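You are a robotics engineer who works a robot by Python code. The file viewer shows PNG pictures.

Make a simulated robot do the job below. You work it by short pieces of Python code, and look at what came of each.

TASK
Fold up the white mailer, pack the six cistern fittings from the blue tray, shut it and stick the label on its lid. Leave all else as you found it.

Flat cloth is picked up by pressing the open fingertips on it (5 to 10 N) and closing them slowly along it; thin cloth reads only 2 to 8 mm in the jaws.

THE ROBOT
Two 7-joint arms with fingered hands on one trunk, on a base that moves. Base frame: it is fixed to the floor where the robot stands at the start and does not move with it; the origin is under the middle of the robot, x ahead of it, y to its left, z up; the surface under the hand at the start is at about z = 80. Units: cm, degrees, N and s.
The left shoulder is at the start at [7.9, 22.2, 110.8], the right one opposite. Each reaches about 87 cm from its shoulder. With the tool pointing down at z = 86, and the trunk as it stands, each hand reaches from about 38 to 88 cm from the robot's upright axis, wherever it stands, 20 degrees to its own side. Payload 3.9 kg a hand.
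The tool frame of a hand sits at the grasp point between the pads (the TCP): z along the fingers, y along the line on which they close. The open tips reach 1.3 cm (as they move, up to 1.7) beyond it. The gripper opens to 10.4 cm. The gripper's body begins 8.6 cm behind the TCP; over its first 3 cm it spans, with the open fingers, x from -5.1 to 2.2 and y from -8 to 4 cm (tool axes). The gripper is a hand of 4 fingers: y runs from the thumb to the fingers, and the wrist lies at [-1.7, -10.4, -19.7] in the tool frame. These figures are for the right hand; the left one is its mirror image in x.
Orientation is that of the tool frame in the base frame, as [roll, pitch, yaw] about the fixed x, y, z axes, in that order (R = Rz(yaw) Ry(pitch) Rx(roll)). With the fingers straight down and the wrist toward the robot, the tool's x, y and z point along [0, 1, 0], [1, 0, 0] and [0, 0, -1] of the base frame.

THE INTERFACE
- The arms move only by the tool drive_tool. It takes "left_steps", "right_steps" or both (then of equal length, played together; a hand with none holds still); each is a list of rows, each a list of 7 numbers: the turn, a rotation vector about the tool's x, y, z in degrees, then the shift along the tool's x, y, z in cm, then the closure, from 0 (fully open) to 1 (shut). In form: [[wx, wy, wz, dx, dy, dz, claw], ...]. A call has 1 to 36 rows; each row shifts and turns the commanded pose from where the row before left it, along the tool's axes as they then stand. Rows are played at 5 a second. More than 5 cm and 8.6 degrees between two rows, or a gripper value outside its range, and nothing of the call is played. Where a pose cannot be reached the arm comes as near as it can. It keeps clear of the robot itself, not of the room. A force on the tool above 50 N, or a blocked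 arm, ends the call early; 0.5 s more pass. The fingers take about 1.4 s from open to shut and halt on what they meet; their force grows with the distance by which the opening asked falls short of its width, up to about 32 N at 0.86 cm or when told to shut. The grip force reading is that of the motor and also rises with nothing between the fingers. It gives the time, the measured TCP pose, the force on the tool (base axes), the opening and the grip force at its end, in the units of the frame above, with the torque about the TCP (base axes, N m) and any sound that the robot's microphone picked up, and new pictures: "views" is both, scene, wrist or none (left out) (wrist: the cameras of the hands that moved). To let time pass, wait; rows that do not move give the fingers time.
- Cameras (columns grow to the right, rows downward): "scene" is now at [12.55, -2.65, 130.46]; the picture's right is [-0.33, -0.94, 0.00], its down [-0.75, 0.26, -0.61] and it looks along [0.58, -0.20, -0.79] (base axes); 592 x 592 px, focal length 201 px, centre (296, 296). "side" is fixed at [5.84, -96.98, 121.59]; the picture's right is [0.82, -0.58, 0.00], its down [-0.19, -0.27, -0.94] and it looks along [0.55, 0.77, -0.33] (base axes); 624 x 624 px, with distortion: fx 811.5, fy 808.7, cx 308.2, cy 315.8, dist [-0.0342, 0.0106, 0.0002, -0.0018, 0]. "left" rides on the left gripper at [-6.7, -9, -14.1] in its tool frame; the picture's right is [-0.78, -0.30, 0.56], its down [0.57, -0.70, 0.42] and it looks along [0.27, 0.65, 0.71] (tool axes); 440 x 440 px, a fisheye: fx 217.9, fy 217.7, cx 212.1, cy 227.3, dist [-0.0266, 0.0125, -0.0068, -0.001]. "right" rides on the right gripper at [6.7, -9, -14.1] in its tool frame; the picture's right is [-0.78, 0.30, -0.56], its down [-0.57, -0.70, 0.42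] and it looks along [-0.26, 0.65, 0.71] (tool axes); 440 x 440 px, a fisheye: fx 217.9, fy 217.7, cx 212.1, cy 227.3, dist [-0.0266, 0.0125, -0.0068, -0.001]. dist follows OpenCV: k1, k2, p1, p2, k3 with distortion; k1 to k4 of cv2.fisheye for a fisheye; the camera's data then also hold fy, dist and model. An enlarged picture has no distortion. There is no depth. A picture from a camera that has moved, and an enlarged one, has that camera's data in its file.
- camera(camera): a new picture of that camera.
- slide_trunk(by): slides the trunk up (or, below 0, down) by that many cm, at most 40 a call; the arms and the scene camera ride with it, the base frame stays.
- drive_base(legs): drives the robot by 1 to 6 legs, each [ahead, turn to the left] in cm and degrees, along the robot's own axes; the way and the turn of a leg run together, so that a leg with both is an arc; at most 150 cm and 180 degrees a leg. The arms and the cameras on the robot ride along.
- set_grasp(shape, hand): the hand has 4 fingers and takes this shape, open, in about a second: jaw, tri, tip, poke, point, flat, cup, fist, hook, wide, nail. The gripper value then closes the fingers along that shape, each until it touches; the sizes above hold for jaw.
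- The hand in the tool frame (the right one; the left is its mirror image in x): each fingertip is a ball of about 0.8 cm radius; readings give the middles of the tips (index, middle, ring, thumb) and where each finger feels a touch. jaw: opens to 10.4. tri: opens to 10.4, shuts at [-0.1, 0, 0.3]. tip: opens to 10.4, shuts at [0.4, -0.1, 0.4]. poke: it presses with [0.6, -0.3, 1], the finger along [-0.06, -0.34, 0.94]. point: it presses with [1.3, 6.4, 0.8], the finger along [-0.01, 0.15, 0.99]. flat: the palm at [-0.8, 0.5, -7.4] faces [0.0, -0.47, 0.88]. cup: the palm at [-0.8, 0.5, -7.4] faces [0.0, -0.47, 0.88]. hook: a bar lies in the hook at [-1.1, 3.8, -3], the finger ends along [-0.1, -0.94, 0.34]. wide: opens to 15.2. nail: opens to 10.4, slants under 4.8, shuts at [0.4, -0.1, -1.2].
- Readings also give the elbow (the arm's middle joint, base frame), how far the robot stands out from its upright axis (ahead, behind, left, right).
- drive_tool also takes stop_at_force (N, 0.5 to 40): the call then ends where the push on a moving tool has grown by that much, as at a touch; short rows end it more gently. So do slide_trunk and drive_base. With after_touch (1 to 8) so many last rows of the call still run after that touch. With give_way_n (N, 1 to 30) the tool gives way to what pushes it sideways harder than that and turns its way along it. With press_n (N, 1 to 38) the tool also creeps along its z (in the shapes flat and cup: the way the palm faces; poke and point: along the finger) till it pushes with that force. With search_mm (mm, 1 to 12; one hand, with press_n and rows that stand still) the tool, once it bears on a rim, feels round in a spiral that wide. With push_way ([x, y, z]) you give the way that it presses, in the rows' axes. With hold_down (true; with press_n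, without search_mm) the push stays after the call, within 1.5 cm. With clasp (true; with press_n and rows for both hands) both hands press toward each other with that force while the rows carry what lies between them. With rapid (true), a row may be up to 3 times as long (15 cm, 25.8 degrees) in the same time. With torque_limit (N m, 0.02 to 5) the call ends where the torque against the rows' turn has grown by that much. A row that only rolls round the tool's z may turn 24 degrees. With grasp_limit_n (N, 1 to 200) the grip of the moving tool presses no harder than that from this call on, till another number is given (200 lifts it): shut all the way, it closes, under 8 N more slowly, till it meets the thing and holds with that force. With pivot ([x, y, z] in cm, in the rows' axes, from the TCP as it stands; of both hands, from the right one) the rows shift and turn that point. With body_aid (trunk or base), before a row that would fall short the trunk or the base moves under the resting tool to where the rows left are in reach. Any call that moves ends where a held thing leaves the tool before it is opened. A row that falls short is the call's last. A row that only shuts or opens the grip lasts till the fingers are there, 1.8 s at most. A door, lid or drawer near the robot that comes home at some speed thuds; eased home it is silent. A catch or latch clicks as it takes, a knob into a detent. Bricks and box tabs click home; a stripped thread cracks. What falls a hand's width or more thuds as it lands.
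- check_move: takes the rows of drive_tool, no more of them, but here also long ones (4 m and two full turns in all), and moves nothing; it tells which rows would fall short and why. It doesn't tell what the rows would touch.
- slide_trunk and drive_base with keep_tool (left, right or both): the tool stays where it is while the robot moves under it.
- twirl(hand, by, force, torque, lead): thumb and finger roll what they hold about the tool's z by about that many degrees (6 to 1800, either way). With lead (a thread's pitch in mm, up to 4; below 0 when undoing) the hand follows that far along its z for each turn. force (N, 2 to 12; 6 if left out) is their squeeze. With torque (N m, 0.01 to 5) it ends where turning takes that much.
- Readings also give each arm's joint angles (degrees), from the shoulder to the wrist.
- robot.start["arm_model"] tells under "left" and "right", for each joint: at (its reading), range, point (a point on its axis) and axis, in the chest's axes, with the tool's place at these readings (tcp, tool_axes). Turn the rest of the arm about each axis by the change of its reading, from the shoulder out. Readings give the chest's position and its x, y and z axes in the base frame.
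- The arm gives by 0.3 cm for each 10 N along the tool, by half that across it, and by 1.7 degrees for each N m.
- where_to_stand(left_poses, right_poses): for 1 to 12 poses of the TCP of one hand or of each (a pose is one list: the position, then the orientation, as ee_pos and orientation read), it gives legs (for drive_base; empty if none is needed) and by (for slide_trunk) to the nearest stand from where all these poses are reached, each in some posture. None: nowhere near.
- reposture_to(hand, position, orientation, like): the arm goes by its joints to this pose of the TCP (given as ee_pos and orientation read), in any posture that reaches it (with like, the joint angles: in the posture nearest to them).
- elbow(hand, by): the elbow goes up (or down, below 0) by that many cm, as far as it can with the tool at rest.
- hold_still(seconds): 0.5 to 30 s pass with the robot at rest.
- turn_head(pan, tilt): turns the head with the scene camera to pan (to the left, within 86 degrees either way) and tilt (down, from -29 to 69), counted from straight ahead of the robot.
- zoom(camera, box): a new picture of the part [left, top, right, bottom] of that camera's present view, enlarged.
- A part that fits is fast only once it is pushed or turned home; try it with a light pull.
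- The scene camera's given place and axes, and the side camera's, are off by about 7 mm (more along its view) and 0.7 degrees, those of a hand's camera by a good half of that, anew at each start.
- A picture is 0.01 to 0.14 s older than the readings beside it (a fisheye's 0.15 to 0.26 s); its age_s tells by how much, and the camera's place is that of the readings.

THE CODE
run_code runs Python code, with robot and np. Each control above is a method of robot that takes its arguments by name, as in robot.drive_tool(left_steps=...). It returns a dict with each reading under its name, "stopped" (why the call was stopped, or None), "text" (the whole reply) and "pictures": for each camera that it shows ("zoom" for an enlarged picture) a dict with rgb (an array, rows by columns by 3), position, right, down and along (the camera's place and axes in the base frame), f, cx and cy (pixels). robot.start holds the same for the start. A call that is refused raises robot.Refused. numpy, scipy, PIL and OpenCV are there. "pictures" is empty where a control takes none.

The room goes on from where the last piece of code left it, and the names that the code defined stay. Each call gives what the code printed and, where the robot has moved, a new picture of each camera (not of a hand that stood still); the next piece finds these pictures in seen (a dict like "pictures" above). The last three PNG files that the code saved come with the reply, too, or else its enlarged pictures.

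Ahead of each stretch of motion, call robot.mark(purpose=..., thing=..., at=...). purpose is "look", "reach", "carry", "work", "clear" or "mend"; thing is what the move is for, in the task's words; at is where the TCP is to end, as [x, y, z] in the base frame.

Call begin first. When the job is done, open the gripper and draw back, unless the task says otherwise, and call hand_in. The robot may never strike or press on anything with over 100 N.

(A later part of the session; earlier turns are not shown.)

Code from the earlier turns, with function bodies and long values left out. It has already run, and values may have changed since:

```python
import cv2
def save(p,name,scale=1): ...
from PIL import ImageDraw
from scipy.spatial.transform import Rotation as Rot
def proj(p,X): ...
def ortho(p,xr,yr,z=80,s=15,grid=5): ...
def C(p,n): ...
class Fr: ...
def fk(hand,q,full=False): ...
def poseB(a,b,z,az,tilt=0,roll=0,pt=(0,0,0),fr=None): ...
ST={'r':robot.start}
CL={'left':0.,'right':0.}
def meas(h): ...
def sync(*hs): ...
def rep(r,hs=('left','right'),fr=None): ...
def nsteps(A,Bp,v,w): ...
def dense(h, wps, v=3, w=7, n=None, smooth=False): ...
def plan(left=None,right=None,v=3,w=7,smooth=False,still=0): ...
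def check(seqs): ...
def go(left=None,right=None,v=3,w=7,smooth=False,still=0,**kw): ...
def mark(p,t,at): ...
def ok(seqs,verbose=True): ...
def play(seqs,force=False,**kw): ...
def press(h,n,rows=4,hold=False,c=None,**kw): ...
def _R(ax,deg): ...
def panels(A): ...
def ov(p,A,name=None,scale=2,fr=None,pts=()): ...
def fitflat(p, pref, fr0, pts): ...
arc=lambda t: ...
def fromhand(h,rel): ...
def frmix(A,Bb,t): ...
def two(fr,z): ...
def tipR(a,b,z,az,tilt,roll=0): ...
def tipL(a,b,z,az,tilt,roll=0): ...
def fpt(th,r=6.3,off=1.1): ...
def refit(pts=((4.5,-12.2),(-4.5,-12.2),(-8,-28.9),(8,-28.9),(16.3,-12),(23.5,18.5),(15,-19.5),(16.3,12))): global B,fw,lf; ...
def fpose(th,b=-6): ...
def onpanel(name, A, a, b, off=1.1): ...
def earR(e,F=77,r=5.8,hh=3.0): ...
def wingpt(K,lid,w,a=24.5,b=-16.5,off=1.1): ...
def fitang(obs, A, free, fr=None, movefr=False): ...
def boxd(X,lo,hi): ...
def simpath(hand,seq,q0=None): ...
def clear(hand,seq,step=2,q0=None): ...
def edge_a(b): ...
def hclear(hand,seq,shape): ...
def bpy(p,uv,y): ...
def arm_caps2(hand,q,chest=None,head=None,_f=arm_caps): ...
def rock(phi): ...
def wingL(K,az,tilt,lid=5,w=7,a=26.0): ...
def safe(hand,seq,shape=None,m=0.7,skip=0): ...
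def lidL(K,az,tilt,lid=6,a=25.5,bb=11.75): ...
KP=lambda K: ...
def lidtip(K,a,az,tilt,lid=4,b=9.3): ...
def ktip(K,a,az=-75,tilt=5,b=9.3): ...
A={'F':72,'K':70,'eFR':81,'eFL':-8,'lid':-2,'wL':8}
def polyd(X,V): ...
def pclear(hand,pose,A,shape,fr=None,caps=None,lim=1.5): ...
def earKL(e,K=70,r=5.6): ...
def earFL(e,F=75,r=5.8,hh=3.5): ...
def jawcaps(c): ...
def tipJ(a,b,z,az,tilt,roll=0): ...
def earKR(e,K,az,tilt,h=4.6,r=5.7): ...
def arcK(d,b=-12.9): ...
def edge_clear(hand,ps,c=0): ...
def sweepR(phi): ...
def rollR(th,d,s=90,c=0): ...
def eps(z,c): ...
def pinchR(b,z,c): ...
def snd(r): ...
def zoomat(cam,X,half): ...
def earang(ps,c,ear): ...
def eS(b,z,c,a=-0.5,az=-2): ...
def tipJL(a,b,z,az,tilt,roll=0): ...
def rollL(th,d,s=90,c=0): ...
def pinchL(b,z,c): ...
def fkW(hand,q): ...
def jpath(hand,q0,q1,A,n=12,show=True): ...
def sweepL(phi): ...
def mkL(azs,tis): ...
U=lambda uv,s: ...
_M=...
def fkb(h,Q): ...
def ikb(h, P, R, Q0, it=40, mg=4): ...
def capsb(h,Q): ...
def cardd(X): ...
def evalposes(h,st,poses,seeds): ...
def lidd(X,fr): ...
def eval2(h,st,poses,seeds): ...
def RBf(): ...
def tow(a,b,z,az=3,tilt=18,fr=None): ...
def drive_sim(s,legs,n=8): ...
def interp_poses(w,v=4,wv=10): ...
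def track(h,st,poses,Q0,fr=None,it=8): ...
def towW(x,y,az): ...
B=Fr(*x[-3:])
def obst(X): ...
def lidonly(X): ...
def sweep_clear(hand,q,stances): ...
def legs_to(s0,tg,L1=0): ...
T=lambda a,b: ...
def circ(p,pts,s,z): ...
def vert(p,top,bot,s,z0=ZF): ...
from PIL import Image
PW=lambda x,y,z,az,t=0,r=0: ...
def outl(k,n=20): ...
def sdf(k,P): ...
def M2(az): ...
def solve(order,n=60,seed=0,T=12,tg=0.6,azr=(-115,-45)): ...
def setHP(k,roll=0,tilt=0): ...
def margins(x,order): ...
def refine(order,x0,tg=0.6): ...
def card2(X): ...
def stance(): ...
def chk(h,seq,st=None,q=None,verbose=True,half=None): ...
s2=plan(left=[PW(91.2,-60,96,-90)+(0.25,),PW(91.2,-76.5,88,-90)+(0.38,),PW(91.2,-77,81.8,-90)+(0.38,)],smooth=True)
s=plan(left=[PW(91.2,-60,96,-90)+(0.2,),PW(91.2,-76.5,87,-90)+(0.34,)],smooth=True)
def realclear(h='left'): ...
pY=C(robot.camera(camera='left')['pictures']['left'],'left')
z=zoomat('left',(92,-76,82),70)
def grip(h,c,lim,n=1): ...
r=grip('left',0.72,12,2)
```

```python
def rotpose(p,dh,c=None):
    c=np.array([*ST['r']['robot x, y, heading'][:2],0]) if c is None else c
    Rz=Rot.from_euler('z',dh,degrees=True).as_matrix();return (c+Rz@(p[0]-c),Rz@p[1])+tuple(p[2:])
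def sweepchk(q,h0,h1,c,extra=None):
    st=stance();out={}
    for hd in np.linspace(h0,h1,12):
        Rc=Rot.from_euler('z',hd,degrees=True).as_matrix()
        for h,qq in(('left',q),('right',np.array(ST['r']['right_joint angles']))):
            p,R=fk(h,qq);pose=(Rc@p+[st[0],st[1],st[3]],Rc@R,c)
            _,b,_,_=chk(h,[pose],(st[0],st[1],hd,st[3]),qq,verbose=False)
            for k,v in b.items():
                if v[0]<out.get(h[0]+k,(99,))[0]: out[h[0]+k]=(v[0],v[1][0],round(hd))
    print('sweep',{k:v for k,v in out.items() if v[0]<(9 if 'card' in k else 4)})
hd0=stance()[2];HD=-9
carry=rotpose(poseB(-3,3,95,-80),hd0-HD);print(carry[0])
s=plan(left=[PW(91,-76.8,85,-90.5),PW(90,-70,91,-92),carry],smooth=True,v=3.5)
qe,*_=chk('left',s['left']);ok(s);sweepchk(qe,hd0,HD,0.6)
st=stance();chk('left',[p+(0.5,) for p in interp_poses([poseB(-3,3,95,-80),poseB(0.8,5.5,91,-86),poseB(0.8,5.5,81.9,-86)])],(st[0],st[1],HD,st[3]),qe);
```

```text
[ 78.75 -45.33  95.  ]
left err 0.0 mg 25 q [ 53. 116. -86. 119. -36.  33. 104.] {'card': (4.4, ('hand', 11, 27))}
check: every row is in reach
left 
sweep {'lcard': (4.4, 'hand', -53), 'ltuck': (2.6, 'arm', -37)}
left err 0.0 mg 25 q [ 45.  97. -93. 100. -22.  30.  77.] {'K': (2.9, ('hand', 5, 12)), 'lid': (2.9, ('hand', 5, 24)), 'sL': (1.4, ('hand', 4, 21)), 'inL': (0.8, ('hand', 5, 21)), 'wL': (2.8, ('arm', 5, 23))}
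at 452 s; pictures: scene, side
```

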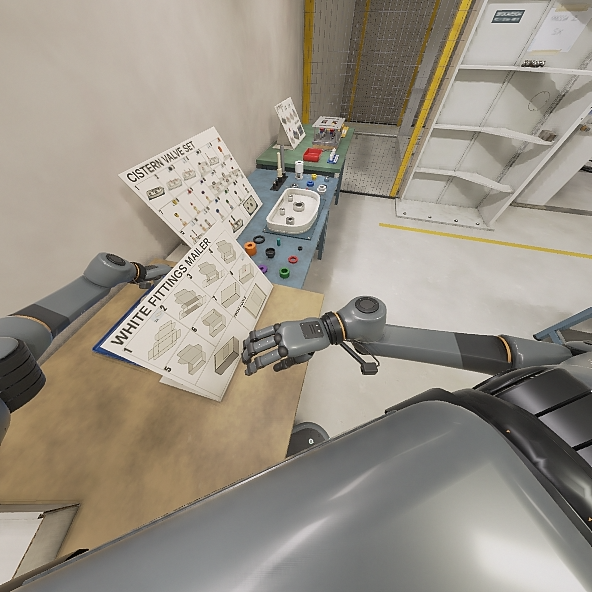

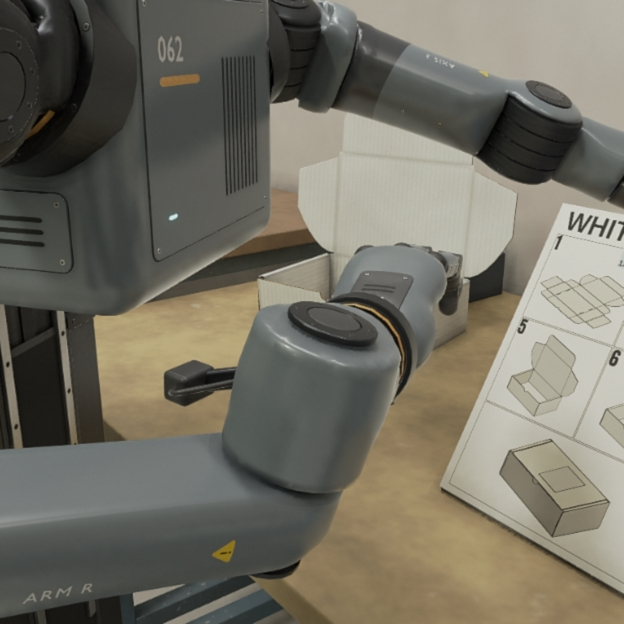

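```python
for HD,a,zc,az in ((-14,-3,96,-80),(-14,-4,97,-80),(-14,-3,99,-80),(-17,-3,97,-85),(-12,-4,96,-72)):
    carry=rotpose(poseB(a,2,zc,az),hd0-HD);print(HD,a,zc,az,carry[0])
    s=plan(left=[PW(91,-76.8,85,-90.5),PW(90,-70,91,-92),carry],smooth=True,v=3.5)
    qe,*_=chk('left',s['left']);sweepchk(qe,hd0,HD,0.6)
    chk('left',[p+(0.5,) for p in interp_poses([poseB(a,2,zc,az),poseB(0.8,5.5,91,-86),poseB(0.8,5.5,81.9,-86)])],(st[0],st[1],HD,st[3]),qe);
```

```text
-14 -3 96 -80 [ 79.42 -41.79  96.  ]
left err 0.0 mg 21 q [ 55. 124. -91. 123. -32.  32. 100.] {'card': (6.1, ('hand', 12, 27))}
sweep {'lcard': (6.1, 'hand', -53), 'ltuck': (3.4, 'arm', -39)}
left err 0.0 mg 21 q [  50.  104. -104.  104.   -9.   28.   65.] {'K': (2.9, ('hand', 5, 12)), 'lid': (2.9, ('hand', 5, 24)), 'sL': (1.4, ('hand', 4, 21)), 'inL': (0.8, ('hand', 5, 21)), 'wL': (2.6, ('arm', 5, 23))}
-14 -4 97 -80 [ 78.49 -41.42  97.  ]
left err 0.0 mg 19 q [ 57. 127. -92. 125. -33.  33. 102.] {'card': (5.4, ('hand', 12, 7))}
sweep {'lcard': (5.3, 'hand', -53)}
left err 0.0 mg 19 q [  52.  104. -107.  104.   -9.   28.   64.] {'K': (2.9, ('hand', 6, 12)), 'lid': (2.9, ('hand', 6, 24)), 'sL': (1.4, ('hand', 5, 21)), 'inL': (0.8, ('hand', 6, 21)), 'wL': (2.6, ('arm', 6, 23))}
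-14 -3 99 -80 [ 79.42 -41.79  99.  ]
left err 0.0 mg 20 q [ 60. 127. -91. 123. -35.  37. 105.] {'card': (5.4, ('hand', 12, 6))}
sweep {'lcard': (5.3, 'hand', -53), 'ltuck': (3.6, 'arm', -39)}
left err 0.0 mg 20 q [  54.  104. -108.  104.   -8.   27.   64.] {'K': (2.9, ('hand', 6, 12)), 'lid': (2.9, ('hand', 6, 24)), 'sL': (1.4, ('hand', 5, 21)), 'inL': (0.8, ('hand', 6, 21)), 'wL': (2.6, ('arm', 6, 23))}
-17 -3 97 -85 [ 79.91 -39.09  97.  ]
left err 0.0 mg 18 q [ 55. 129. -93. 123. -28.  37.  93.] {'card': (7.4, ('hand', 11, 27))}
sweep {'lcard': (7.5, 'hand', -53), 'ltuck': (3.0, 'arm', -43)}
left err 0.0 mg 18 q [  53.  107. -110.  107.   -3.   27.   58.] {'K': (2.9, ('hand', 5, 12)), 'lid': (2.9, ('hand', 5, 24)), 'sL': (1.4, ('hand', 4, 21)), 'inL': (0.8, ('hand', 5, 21)), 'wL': (2.6, ('arm', 5, 23))}
-12 -4 96 -72 [ 78.1  -43.18  96.  ]
left err 0.0 mg 18 q [ 59. 124. -93. 126. -40.  27. 114.] {'card': (4.5, ('hand', 12, 27))}
sweep {'lcard': (4.5, 'hand', -53)}
left err 0.0 mg 18 q [  55.  101. -107.  103.  -12.   28.   67.] {'K': (2.9, ('hand', 5, 12)), 'lid': (2.9, ('hand', 5, 24)), 'sL': (1.4, ('hand', 4, 21)), 'inL': (0.8, ('hand', 5, 21)), 'wL': (2.7, ('arm', 5, 23))}
at 452 s; pictures: none, as the robot has not moved
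```

```python
HD=-14;carry=rotpose(poseB(-3.5,2,96,-80),hd0-HD)
mark('carry','yellow carton (cistern fitting)',B.w([0.8,5.5,81.9]))
s=plan(left=[PW(91,-76.8,85,-90.5),PW(90,-70,91,-92),carry],smooth=True,v=3.5)
r=play(s);snd(r);realclear();print(r['left_elbow'],r.get('left_touch'),r['left_force'])
qe=np.array(r['left_joint angles']);sweepchk(qe,hd0,HD,0.6)
```

```text
t 455.4 stopped: None
  left B [ -9.22 -32.09  96.12] ori [179.6, -0.4, -11.7] F(B) [-1.44  1.08 -1.6 ] w 3.95 gf 12.0 q [ 59 126 -95 124 -33  32 100]
  * left_touch [[-0.88, 2.19, 0.4], [1.09, 2.1, 0.4], [3.21, 1.98, 0.05], [-0.07, -2.44, 0.36]]
  * left joints allow a turn about the tool's z of [310.0, -50.0]
    left off by [-0.02  0.19  0.12] 0.6 deg
real card clearance 5.3 30
[68.37, -5.02, 132.58] [[-0.88, 2.19, 0.4], [1.09, 2.1, 0.4], [3.21, 1.98, 0.05], [-0.07, -2.44, 0.36]] [-1.7, 0.6, -1.6]
sweep {'lcard': (5.9, 'hand', -53)}
at 455 s; pictures: scene, left, side
```

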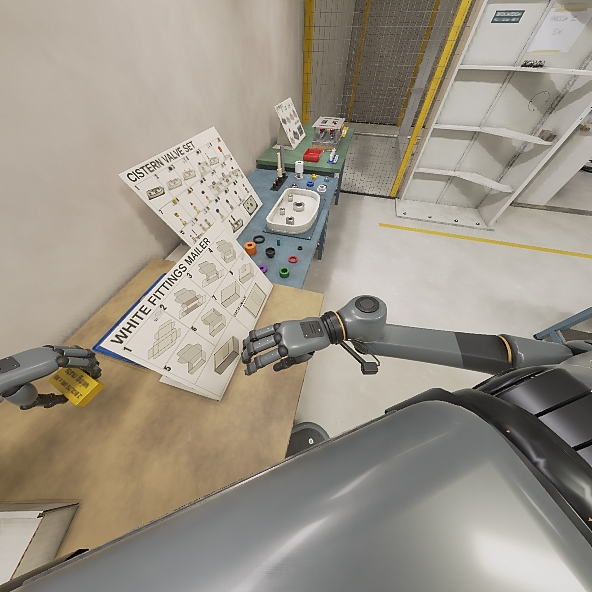

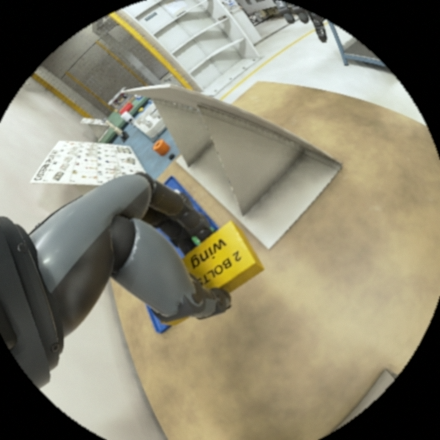

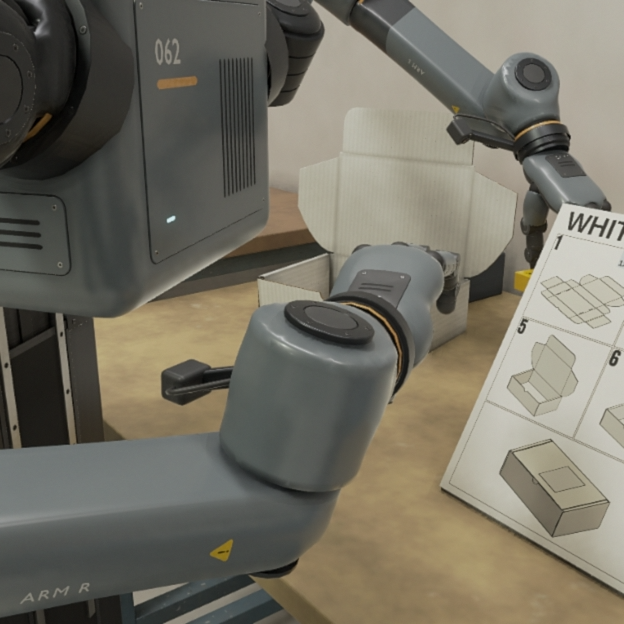

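```python
def turn(dh,L=0):
    r=robot.drive_base(legs=[[L,dh]]);rep(r,('left',));snd(r);sync();print('base',r['robot x, y, heading'],'chest',r['chest position']);return r
r=turn(HD-hd0)
pB=C(robot.camera(camera='left')['pictures']['left'],'left');ov(pB,A,'ovl.png',2)
pS=C(robot.camera(camera='side')['pictures']['side'],'side');ov(pS,A,'ovs.png',1.5);
```

```text
t 457.9 stopped: None
  left B [-3.59  2.12 96.12] ori [-179.9, 0.2, 27.2] F(B) [-0.38 -0.2  -1.5 ] w 3.95 gf 11.7 q [ 59 126 -94 124 -33  33 101]
  * left_touch [[-0.88, 2.21, 0.36], [1.16, 2.08, 0.37], [3.19, 2.03, -0.06], [0.04, -2.33, 0.29]]
base [27.9, -30.89, -14.2] chest [28.09, -31.3, 120.15]
at 458 s; pictures: scene, right, left, side, ovl.png, ovs.png
```

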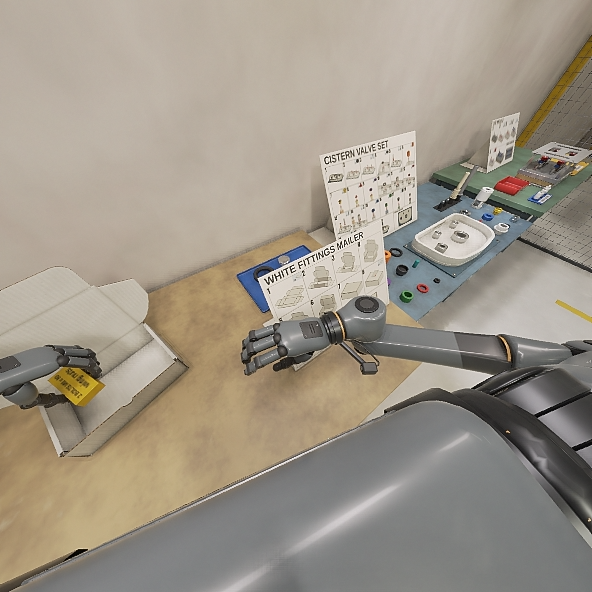

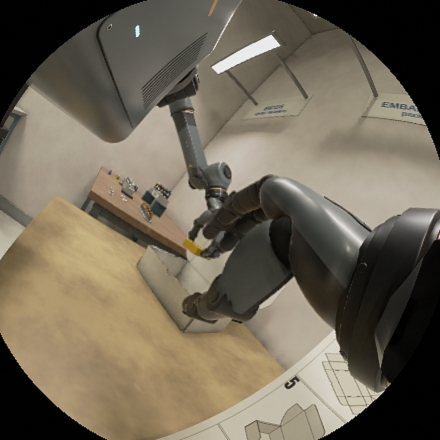

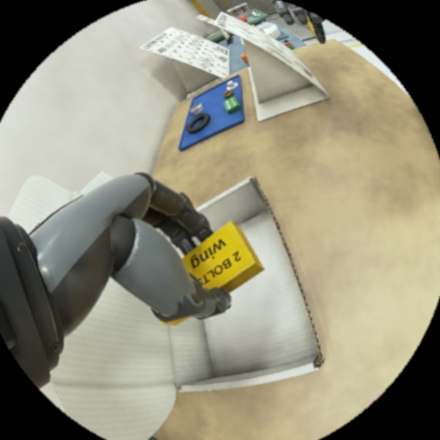

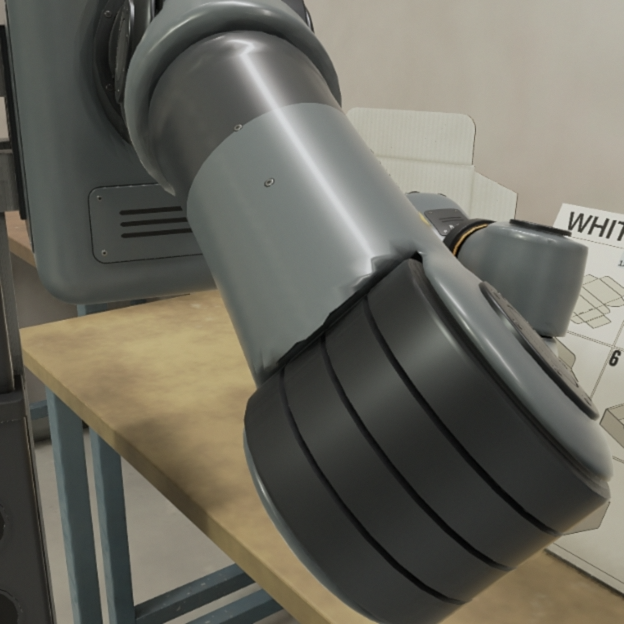

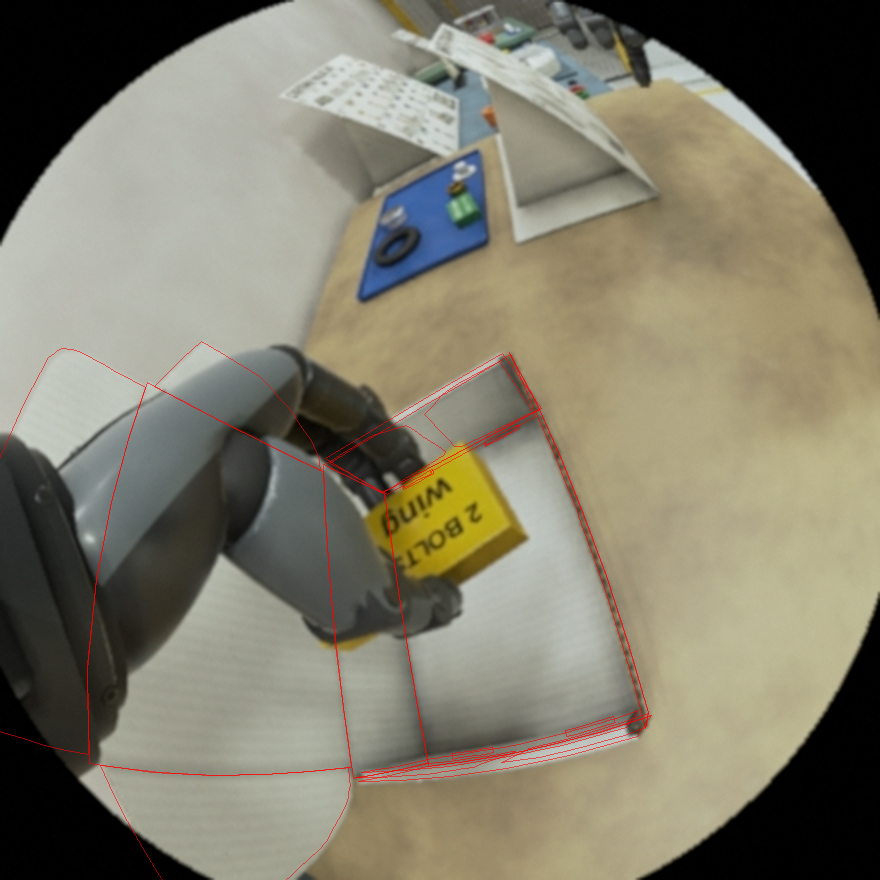

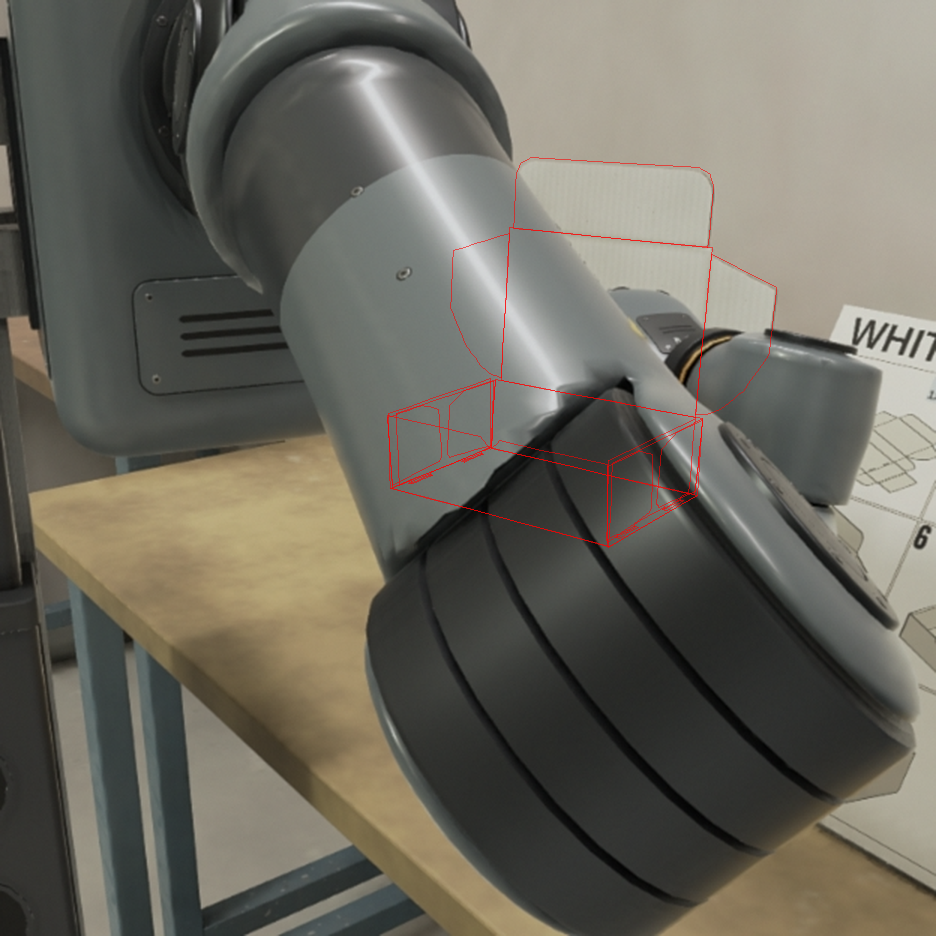

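```python
def orthoF(p,fr,ar,br,z,s=25,grid=2):
    xs=np.arange(ar[1],ar[0],-1/s);ys=np.arange(br[1],br[0],-1/s);XX,YY=np.meshgrid(xs,ys,indexing='ij')
    uv=proj(p,fr.w(np.stack([XX.ravel(),YY.ravel(),np.full(XX.size,z)],-1))).reshape(XX.shape+(2,)).astype(np.float32)
    im=Image.fromarray(cv2.remap(p['rgb'],uv[...,0],uv[...,1],cv2.INTER_CUBIC));d=ImageDraw.Draw(im,'RGBA')
    for x in np.arange(np.ceil(ar[0]/grid)*grid,ar[1],grid):
        r_=(ar[1]-x)*s;d.line([(0,r_),(im.width,r_)],fill=(255,0,0,50));d.text((2,r_),'%g'%x,fill=(255,0,0,255))
    for y in np.arange(np.ceil(br[0]/grid)*grid,br[1],grid):
        c=(br[1]-y)*s;d.line([(c,0),(c,im.height)],fill=(255,0,0,50));d.text((c+2,2),'%g'%y,fill=(255,0,0,255))
    return im
P,R=meas('left');Fh=Fr(P[0],P[1],np.degrees(np.arctan2(R[1,0],R[0,0])))
orthoF(pB,Fh,(-7,9),(-7,7),P[2]+0.23,s=45,grid=1).save('o.png')
```

```text
at 458 s; pictures: o.png
```

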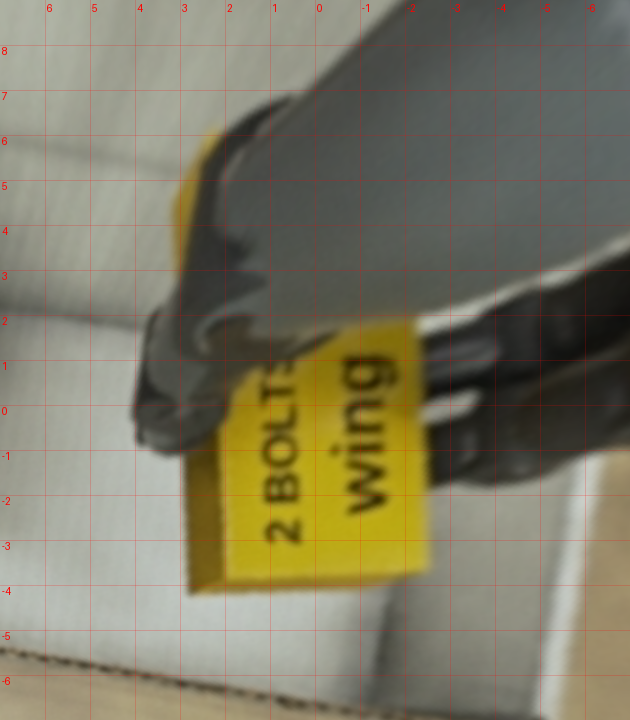

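```python
s=plan(left=[poseB(0.2,5.0,91,-86),poseB(0.9,5.4,87,-89),poseB(0.9,5.4,82.7,-89)],smooth=True,v=2.5)
chk('left',[(p[0],p[1],0.58) for p in s['left']])
r=play(s);snd(r)
r=go(left=[poseB(0.9,5.4,81.6,-89)],v=0.3,stop_at_force=2.5);snd(r);print(r['left_force'],r.get('left_touch'))
```

```text
left err 0.0 mg 24 q [  55.  104. -107.  104.  -12.   31.   66.] {'sL': (1.7, ('hand', 5, 21)), 'inL': (1.1, ('hand', 6, 21)), 'wL': (2.1, ('arm', 6, 23))}
t 459.8 stopped: None
  left B [ 0.71  5.33 82.6 ] ori [179.8, -0.1, 18.6] F(B) [-0.23  0.28 -0.7 ] w 3.94 gf 12.4 q [  52  104 -104  104  -12   31   65]
  * left_touch [[-0.99, 2.22, 0.31], [1.13, 2.07, 0.43], [3.08, 2.01, -0.02], [-0.02, -2.28, 0.36]]
  * left joints allow a turn about the tool's z of [300.0, -20.0]
    left off by [-0.19 -0.07 -0.1 ] 0.3 deg
t 461.2 stopped: stopped in row 4 (left hand): the force on the tool changed by as much as was asked; the commanded pose now lies on the row's line, as far along as the tool got
  left B [ 0.9   5.21 81.9 ] ori [179.8, -0.1, 18.5] F(B) [-0.29  0.09  0.  ] w 3.93 gf 12.2 q [  51  104 -104  103  -10   30   64]
  * left_touch [[-1.05, 2.18, 0.39], [1.03, 2.1, 0.39], [3.11, 2.08, 0.02], [0.02, -2.35, 0.27]]
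  * left joints allow a turn about the tool's z of [300.0, -20.0]
  * stopped in row 4 (left hand) the force on the tool changed by as much as was asked; the commanded pose now lies on the row's line, as far along as the tool got
    left off by [-0.   -0.19  0.3 ] 0.3 deg
[-0.3, 0.0, 0.0] [[-1.05, 2.18, 0.39], [1.03, 2.1, 0.39], [3.11, 2.08, 0.02], [0.02, -2.35, 0.27]]
at 461 s; pictures: scene, left, side
```

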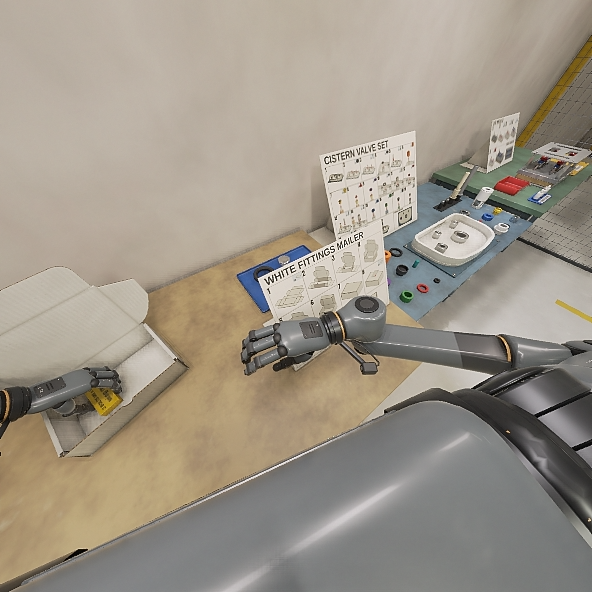

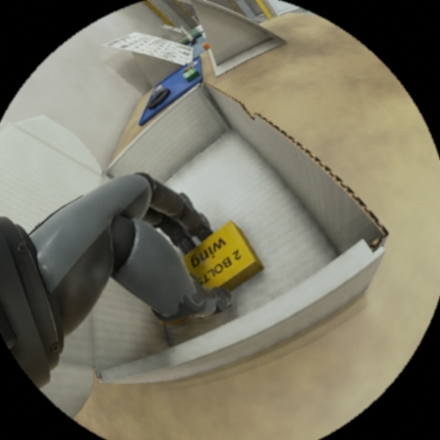

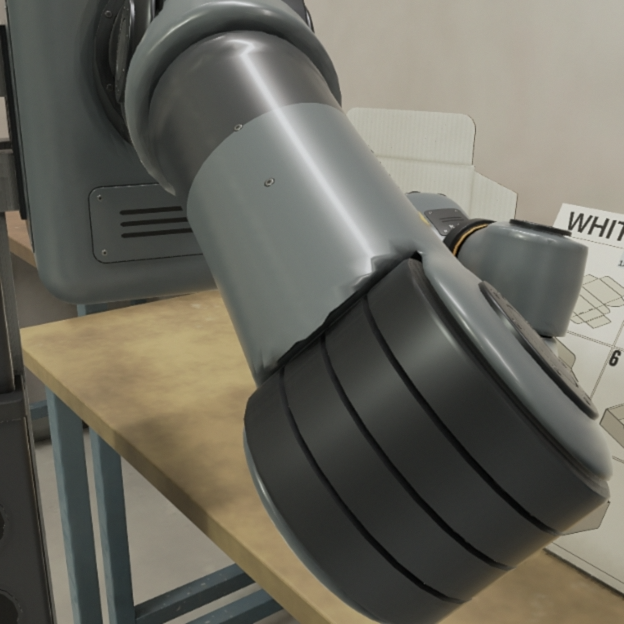

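```python
qc=np.array([59,126,-94,124,-33,33,101.]);carryB=poseB(-3.5,2,96,-80)
def evalpick(p,hd,via=None,c=0.15,verbose=False,HD=-14.2):
    st=stance();st=(st[0],st[1],hd,st[3]);c0=rotpose(carryB,hd-HD)
    w=[c0,PW(p[0]+1,p[1]+3,90,*p[3:]),PW(*p)]
    ps=[x+(c,) for x in interp_poses(w)]
    q,b,E,MG=chk('left',ps,st,qc,verbose=False);return round(E,1),round(MG),b['card'],q.round(0)
for hd in (-38,-44,-50):
    for tilt,roll in ((0,0),(8,0),(0,-8),(8,-8),(0,-14)):
        print(hd,tilt,roll,evalpick((81.9,-60.3,81.9,-78,tilt,roll),hd))
```

```text
-38 0 0 (np.float64(0.0), 1, (0.7, ('arm', 8, 29)), array([  83.,   53., -113.,   81.,  -69.,   14.,  171.]))
-38 8 0 (np.float64(0.0), 1, (1.1, ('arm', 8, 29)), array([  77.,   57., -108.,   84.,  -75.,    6.,  171.]))
-38 0 -8 (np.float64(0.0), 10, (2.6, ('arm', 8, 29)), array([ 64.,  55., -89.,  76., -69.,  26., 159.]))
-38 8 -8 (np.float64(0.0), 20, (2.7, ('arm', 8, 29)), array([ 61.,  58., -90.,  80., -56.,  15., 145.]))
-38 0 -14 (np.float64(0.0), 18, (4.0, ('arm', 7, 28)), array([ 62.,  55., -88.,  73., -56.,  28., 149.]))
-44 0 0 (np.float64(0.0), 1, (0.7, ('arm', 7, 29)), array([  87.,   61., -122.,   86.,  -65.,    8.,  171.]))
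-44 8 0 (np.float64(0.0), 1, (1.1, ('arm', 7, 29)), array([  81.,   65., -118.,   89.,  -70.,   -0.,  171.]))
-44 0 -8 (np.float64(0.0), 10, (2.6, ('arm', 7, 29)), array([ 62.,  65., -90.,  82., -67.,  23., 160.]))
-44 8 -8 (np.float64(0.0), 20, (2.7, ('arm', 7, 29)), array([ 58.,  68., -91.,  87., -51.,  11., 142.]))
-44 0 -14 (np.float64(0.0), 20, (4.0, ('arm', 6, 28)), array([ 60.,  64., -89.,  79., -53.,  25., 148.]))
-50 0 0 (np.float64(0.1), 1, (0.7, ('arm', 5, 29)), array([  89.,   69., -129.,   92.,  -64.,    4.,  171.]))
-50 8 0 (np.float64(0.1), 1, (1.2, ('arm', 5, 29)), array([  83.,   73., -124.,   94.,  -69.,   -5.,  171.]))
-50 0 -8 (np.float64(0.0), 12, (2.6, ('arm', 5, 29)), array([ 59.,  74., -91.,  88., -65.,  19., 160.]))
-50 8 -8 (np.float64(0.0), 20, (2.7, ('arm', 5, 29)), array([ 54.,  77., -91.,  93., -42.,   7., 133.]))
-50 0 -14 (np.float64(0.0), 20, (4.0, ('arm', 4, 28)), array([ 56.,  74., -90.,  85., -48.,  21., 145.]))
at 461 s; pictures: none, as the robot has not moved
```

```python
def evalpick(p,hd,c=0.15,HD=-14.2,dx=4.5,dy=3,zv=89):
    st=stance();st=(st[0],st[1],hd,st[3]);c0=rotpose(carryB,hd-HD)
    w=[c0]+([PW(84,-36,94,-80,p[4]/2,p[5]/2)] if hd>-35 else [])+[PW(p[0]+dx,p[1]+dy+5,zv,*p[3:]),PW(p[0]+.5,p[1],84.5,*p[3:]),PW(*p)]
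    ps=[x+(c,) for x in interp_poses(w,v=3)]
    q,b,E,MG=chk('left',ps,st,qc,verbose=False);return round(float(E),1),round(MG),{k:v for k,v in b.items() if v[0]<4 or k=='card'},q.round(0)
for hd in (-14.2,-22,-30,-44):
    for tilt,roll in ((0,0),(0,-8),(5,-8)):
        print(hd,tilt,roll,evalpick((82.1,-60.3,81.9,-79,tilt,roll),hd))
```

```text
-14.2 0 0 (0.0, 20, {'card': (3.2, ('arm', 21, 29)), 'tuck': (1.2, ('arm', 10, 20))}, array([ 75.,  16., -91.,  48., -70.,  32., 149.]))
-14.2 0 -8 (0.0, 20, {'card': (4.6, ('arm', 21, 29)), 'lid': (3.0, ('arm', 10, 20)), 'tuck': (0.3, ('arm', 10, 20)), 'wR': (3.5, ('arm', 10, 20))}, array([ 72.,  14., -89.,  41., -58.,  38., 139.]))
-14.2 5 -8 (0.0, 20, {'card': (4.9, ('arm', 21, 29)), 'lid': (2.4, ('arm', 10, 20)), 'tuck': (0.2, ('arm', 10, 20)), 'wR': (2.9, ('arm', 13, 20))}, array([ 70.,  17., -88.,  46., -54.,  33., 134.]))
-22 0 0 (0.0, 13, {'card': (3.2, ('arm', 18, 29)), 'lid': (3.9, ('arm', 7, 20)), 'tuck': (1.2, ('arm', 7, 20))}, array([ 74.,  30., -92.,  60., -74.,  29., 158.]))
-22 0 -8 (0.0, 20, {'card': (4.6, ('arm', 18, 29)), 'lid': (3.0, ('arm', 7, 20)), 'tuck': (0.2, ('arm', 7, 20)), 'wR': (3.4, ('arm', 7, 20))}, array([ 71.,  28., -90.,  55., -60.,  33., 146.]))
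-22 5 -8 (0.0, 20, {'card': (4.9, ('arm', 18, 29)), 'lid': (2.5, ('arm', 7, 20)), 'tuck': (0.2, ('arm', 7, 20)), 'wR': (2.9, ('arm', 9, 20))}, array([ 69.,  31., -91.,  59., -55.,  27., 140.]))
-30 0 0 (0.0, 6, {'card': (3.2, ('arm', 16, 29)), 'lid': (3.9, ('arm', 5, 20)), 'tuck': (1.3, ('arm', 5, 20))}, array([ 73.,  43., -94.,  71., -78.,  26., 166.]))
-30 0 -8 (0.0, 19, {'card': (4.6, ('arm', 16, 29)), 'lid': (3.0, ('arm', 5, 20)), 'tuck': (0.5, ('arm', 5, 20)), 'wR': (3.5, ('arm', 5, 20))}, array([ 69.,  42., -92.,  66., -61.,  28., 151.]))
-30 5 -8 (0.0, 20, {'card': (4.9, ('arm', 16, 29)), 'lid': (2.5, ('arm', 6, 20)), 'tuck': (0.6, ('arm', 5, 20)), 'wR': (2.9, ('arm', 8, 20))}, array([ 68.,  44., -93.,  70., -54.,  22., 143.]))
-44 0 0 (0.0, 1, {'card': (3.2, ('arm', 12, 29))}, array([  81.,   63., -115.,   86.,  -70.,   12.,  171.]))
-44 0 -8 (0.0, 17, {'card': (4.6, ('arm', 12, 29)), 'tuck': (3.8, ('arm', 1, 20))}, array([ 66.,  65., -96.,  82., -59.,  20., 154.]))
-44 5 -8 (0.0, 20, {'card': (4.9, ('arm', 12, 29)), 'tuck': (3.8, ('arm', 1, 20))}, array([ 65.,  67., -99.,  85., -46.,  12., 140.]))
at 461 s; pictures: none, as the robot has not moved
```

```python
P0,R0=meas('left');l0=B.l(P0)
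gw=[poseB(l0[0],l0[1],88,-89)+(0.47,),poseB(-2,2,92.5,-90)+(0.47,),PW(76.5,-22,93,-76,0,0)+(0.35,),PW(80,-38,91,-79,2,-3)+(0.2,),PW(84.5,-50,88,-79,3,-8)+(0.14,),PW(83.6,-57.5,86,-79,3,-8)+(0.14,)]
cl=CL['left'];CL['left']=0.47
s=plan(left=gw,smooth=True,v=3.5);chk('left',s['left']);ok(s)
s=plan(left=gw+[PW(82.1,-60.3,83.5,-79,3,-8),PW(82.1,-60.3,81.9,-79,3,-8)],smooth=True,v=3.5);chk('left',s['left']);ok(s)
CL['left']=cl
```

```text
left err 0.0 mg 26 q [ 75.  24. -90.  53. -54.  36. 138.] {'card': (4.9, ('arm', 18, 29)), 'sL': (1.6, ('hand', 0, 21)), 'inL': (1.0, ('hand', 0, 21)), 'wL': (2.9, ('arm', 0, 23))}
check: every row is in reach
left 
left err 0.0 mg 26 q [ 72.  16. -91.  44. -53.  34. 135.] {'card': (4.7, ('arm', 19, 29)), 'sL': (1.6, ('hand', 0, 21)), 'inL': (1.0, ('hand', 0, 21)), 'wL': (2.8, ('arm', 0, 23))}
check: every row is in reach
left
at 461 s; pictures: scene, side
```

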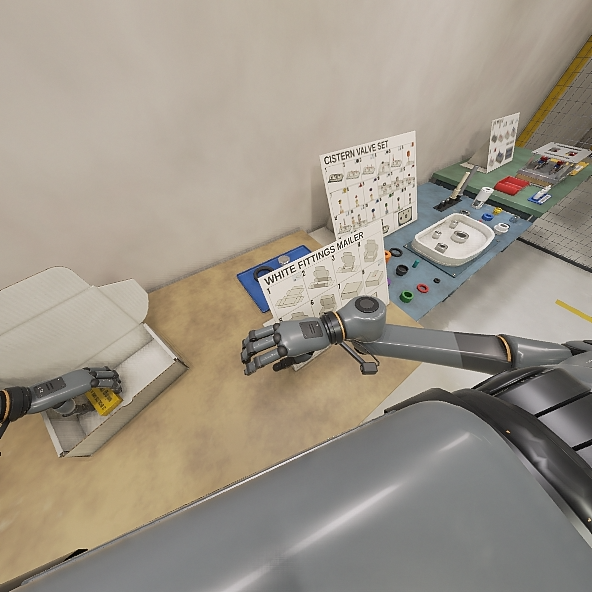

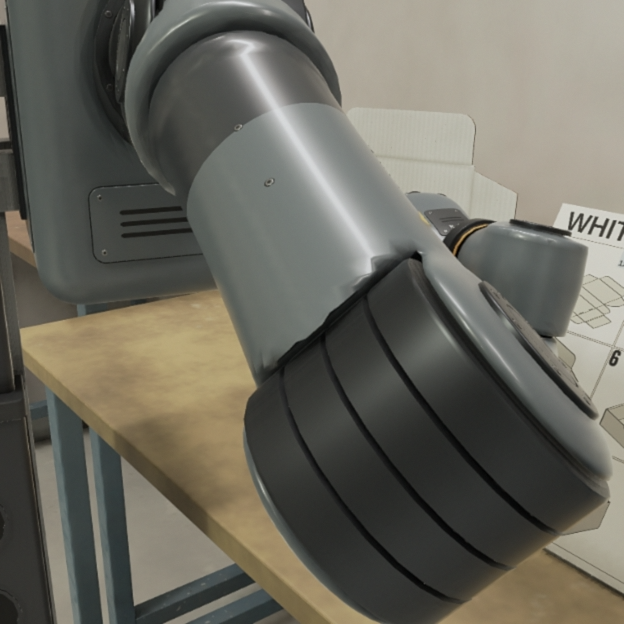

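```python
mark('clear','yellow carton (cistern fitting)',gw[0][0])
r=grip('left',0.47,12,1)
mark('reach','green carton (cistern fitting)',(82.1,-60.3,81.9))
s=plan(left=gw,smooth=True,v=3.5);r=play(s);snd(r);realclear();print(r['left_elbow'])
pG=C(robot.camera(camera='left')['pictures']['left'],'left')
ortho(pG,(75,92),(-72,-50),z=82.0,s=40,grid=1).save('o.png')
z=zoomat('scene',B.w([0,0,82]),75);ov(z,A,'z.png',1.5);
```

```text
t 462.4 stopped: None
  left B [ 0.89  5.22 81.92] ori [179.8, -0.1, 18.5] F(B) [0.37 0.51 0.1 ] w 5.47 gf 0.1 q [  51  104 -104  103  -10   30   64]
  * left_mean force [-0.05, -0.01, 0.09]
  * right_mean force [-0.03, -0.09, -0.23]
  * left joints allow a turn about the tool's z of [300.0, -20.0]
   tips [[-0.92, 3.55, 0.4], [1.03, 3.57, 0.38], [3.26, 3.56, 0.08], [-0.08, -3.61, 0.27]]
t 466.8 stopped: None
  left B [ -9.82 -48.82  85.91] ori [177.0, 7.8, 10.7] F(B) [-0.57  0.18 -0.6 ] w 8.96 gf 0.0 q [ 74  24 -90  54 -55  36 139]
  * left joints allow a turn about the tool's z of [30.0, -20.0]
    left off by [-0.3   0.02 -0.09] 0.2 deg
real card clearance 4.7 29
[70.08, -16.81, 114.82]
at 467 s; pictures: scene, left, side, o.png, z.png
```

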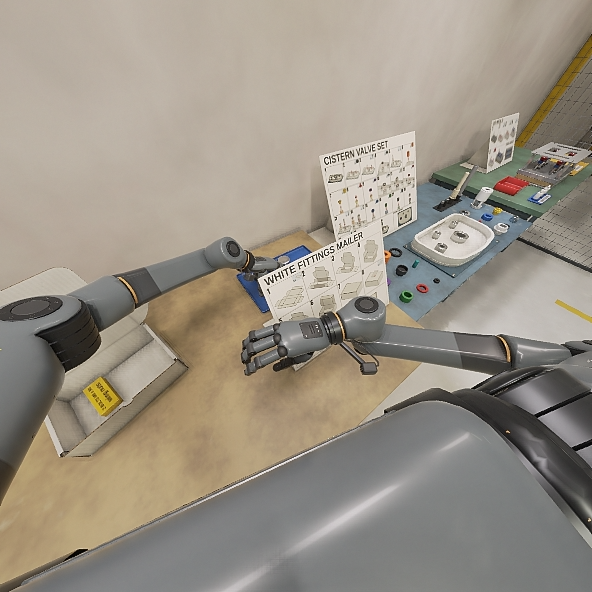

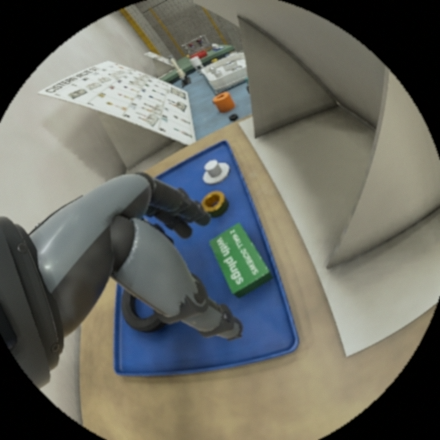

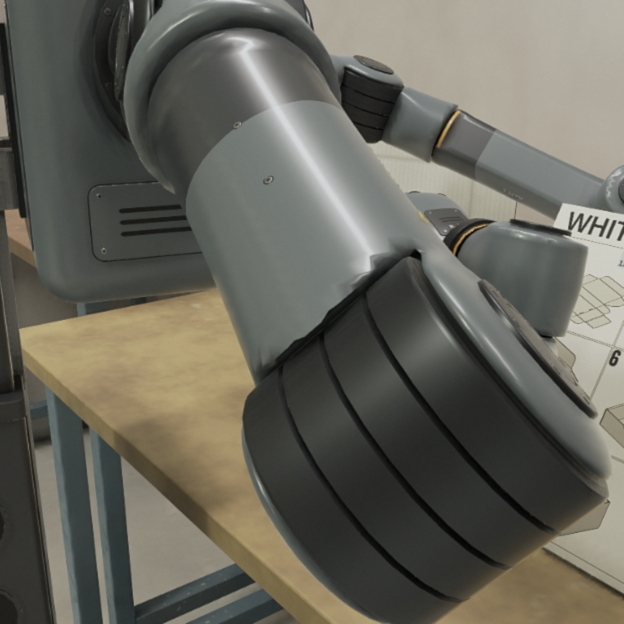

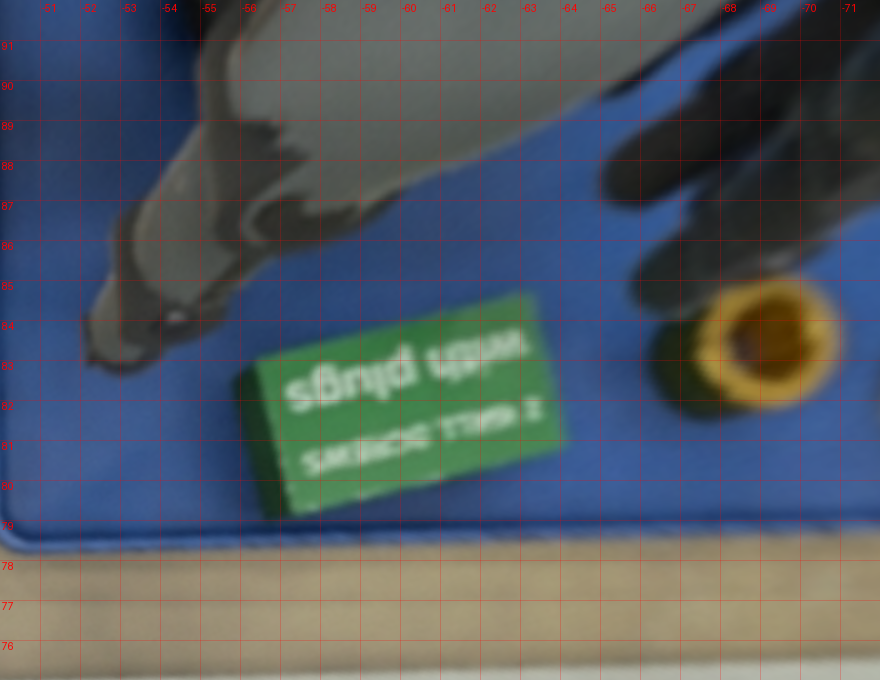

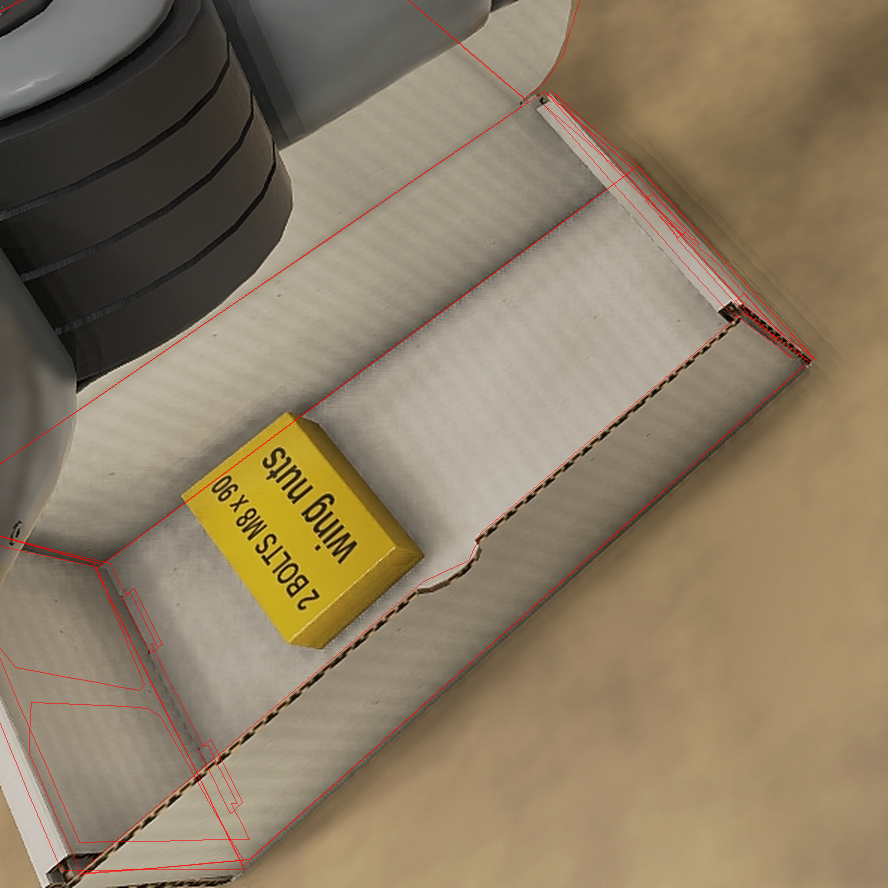

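```python
s=plan(left=[PW(82.3,-60.1,84.2,-77.5,2,-8)+(0.15,),PW(82.15,-60.25,82.6,-77.5,2,-8)+(0.17,)],smooth=True,v=2);chk('left',s['left'])
r=play(s)
r=go(left=[PW(82.15,-60.25,81.8,-77.5,2,-8)],v=0.4,stop_at_force=3);realclear()
r=grip('left',0.45,10,2)
```

```text
left err 0.0 mg 30 q [ 73.  16. -91.  45. -55.  34. 140.] {'card': (4.4, ('arm', 1, 29))}
t 467.8 stopped: None
  left B [-11.75 -50.87  82.4 ] ori [178.1, 8.1, 12.1] F(B) [ 0.42 -0.34  0.2 ] w 8.62 gf 0.0 q [ 73  16 -91  46 -55  34 140]
  * left joints allow a turn about the tool's z of [20.0, -20.0]
    left off by [-0.02  0.15 -0.2 ] 0.2 deg
t 468.6 stopped: None
  left B [-11.86 -51.09  81.76] ori [178.2, 8.1, 12.0] F(B) [0.6  0.23 1.  ] w 8.61 gf 0.0 q [ 72  15 -91  44 -55  34 139]
  * left_touch [None, [1.55, 5.16, 1.27], None, None]
  * left joints allow a turn about the tool's z of [20.0, -20.0]
    left off by [-0.13 -0.06 -0.04] 0.3 deg
real card clearance 5.5 29
t 469.5 stopped: None
  left B [-11.8  -50.85  81.71] ori [178.3, 8.0, 12.1] F(B) [-0.36  0.85  2.5 ] w 6.6 gf 9.9 q [ 72  15 -91  44 -55  34 139]
  * left_mean force [-0.15, 0.04, 1.38]
  * left_touch [[-1.16, 3.53, 0.46], [1.23, 3.73, 0.57], None, [0.15, -3.68, 0.55]]
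  * right_mean force [0.06, -0.07, 0.16]
  * left joints allow a turn about the tool's z of [20.0, -20.0]
   tips [[-1.03, 4.09, 0.34], [1.13, 4.2, 0.35], [3.29, 3.76, 0.15], [-0.02, -4.12, 0.27]]
at 469 s; pictures: scene, left, side
```

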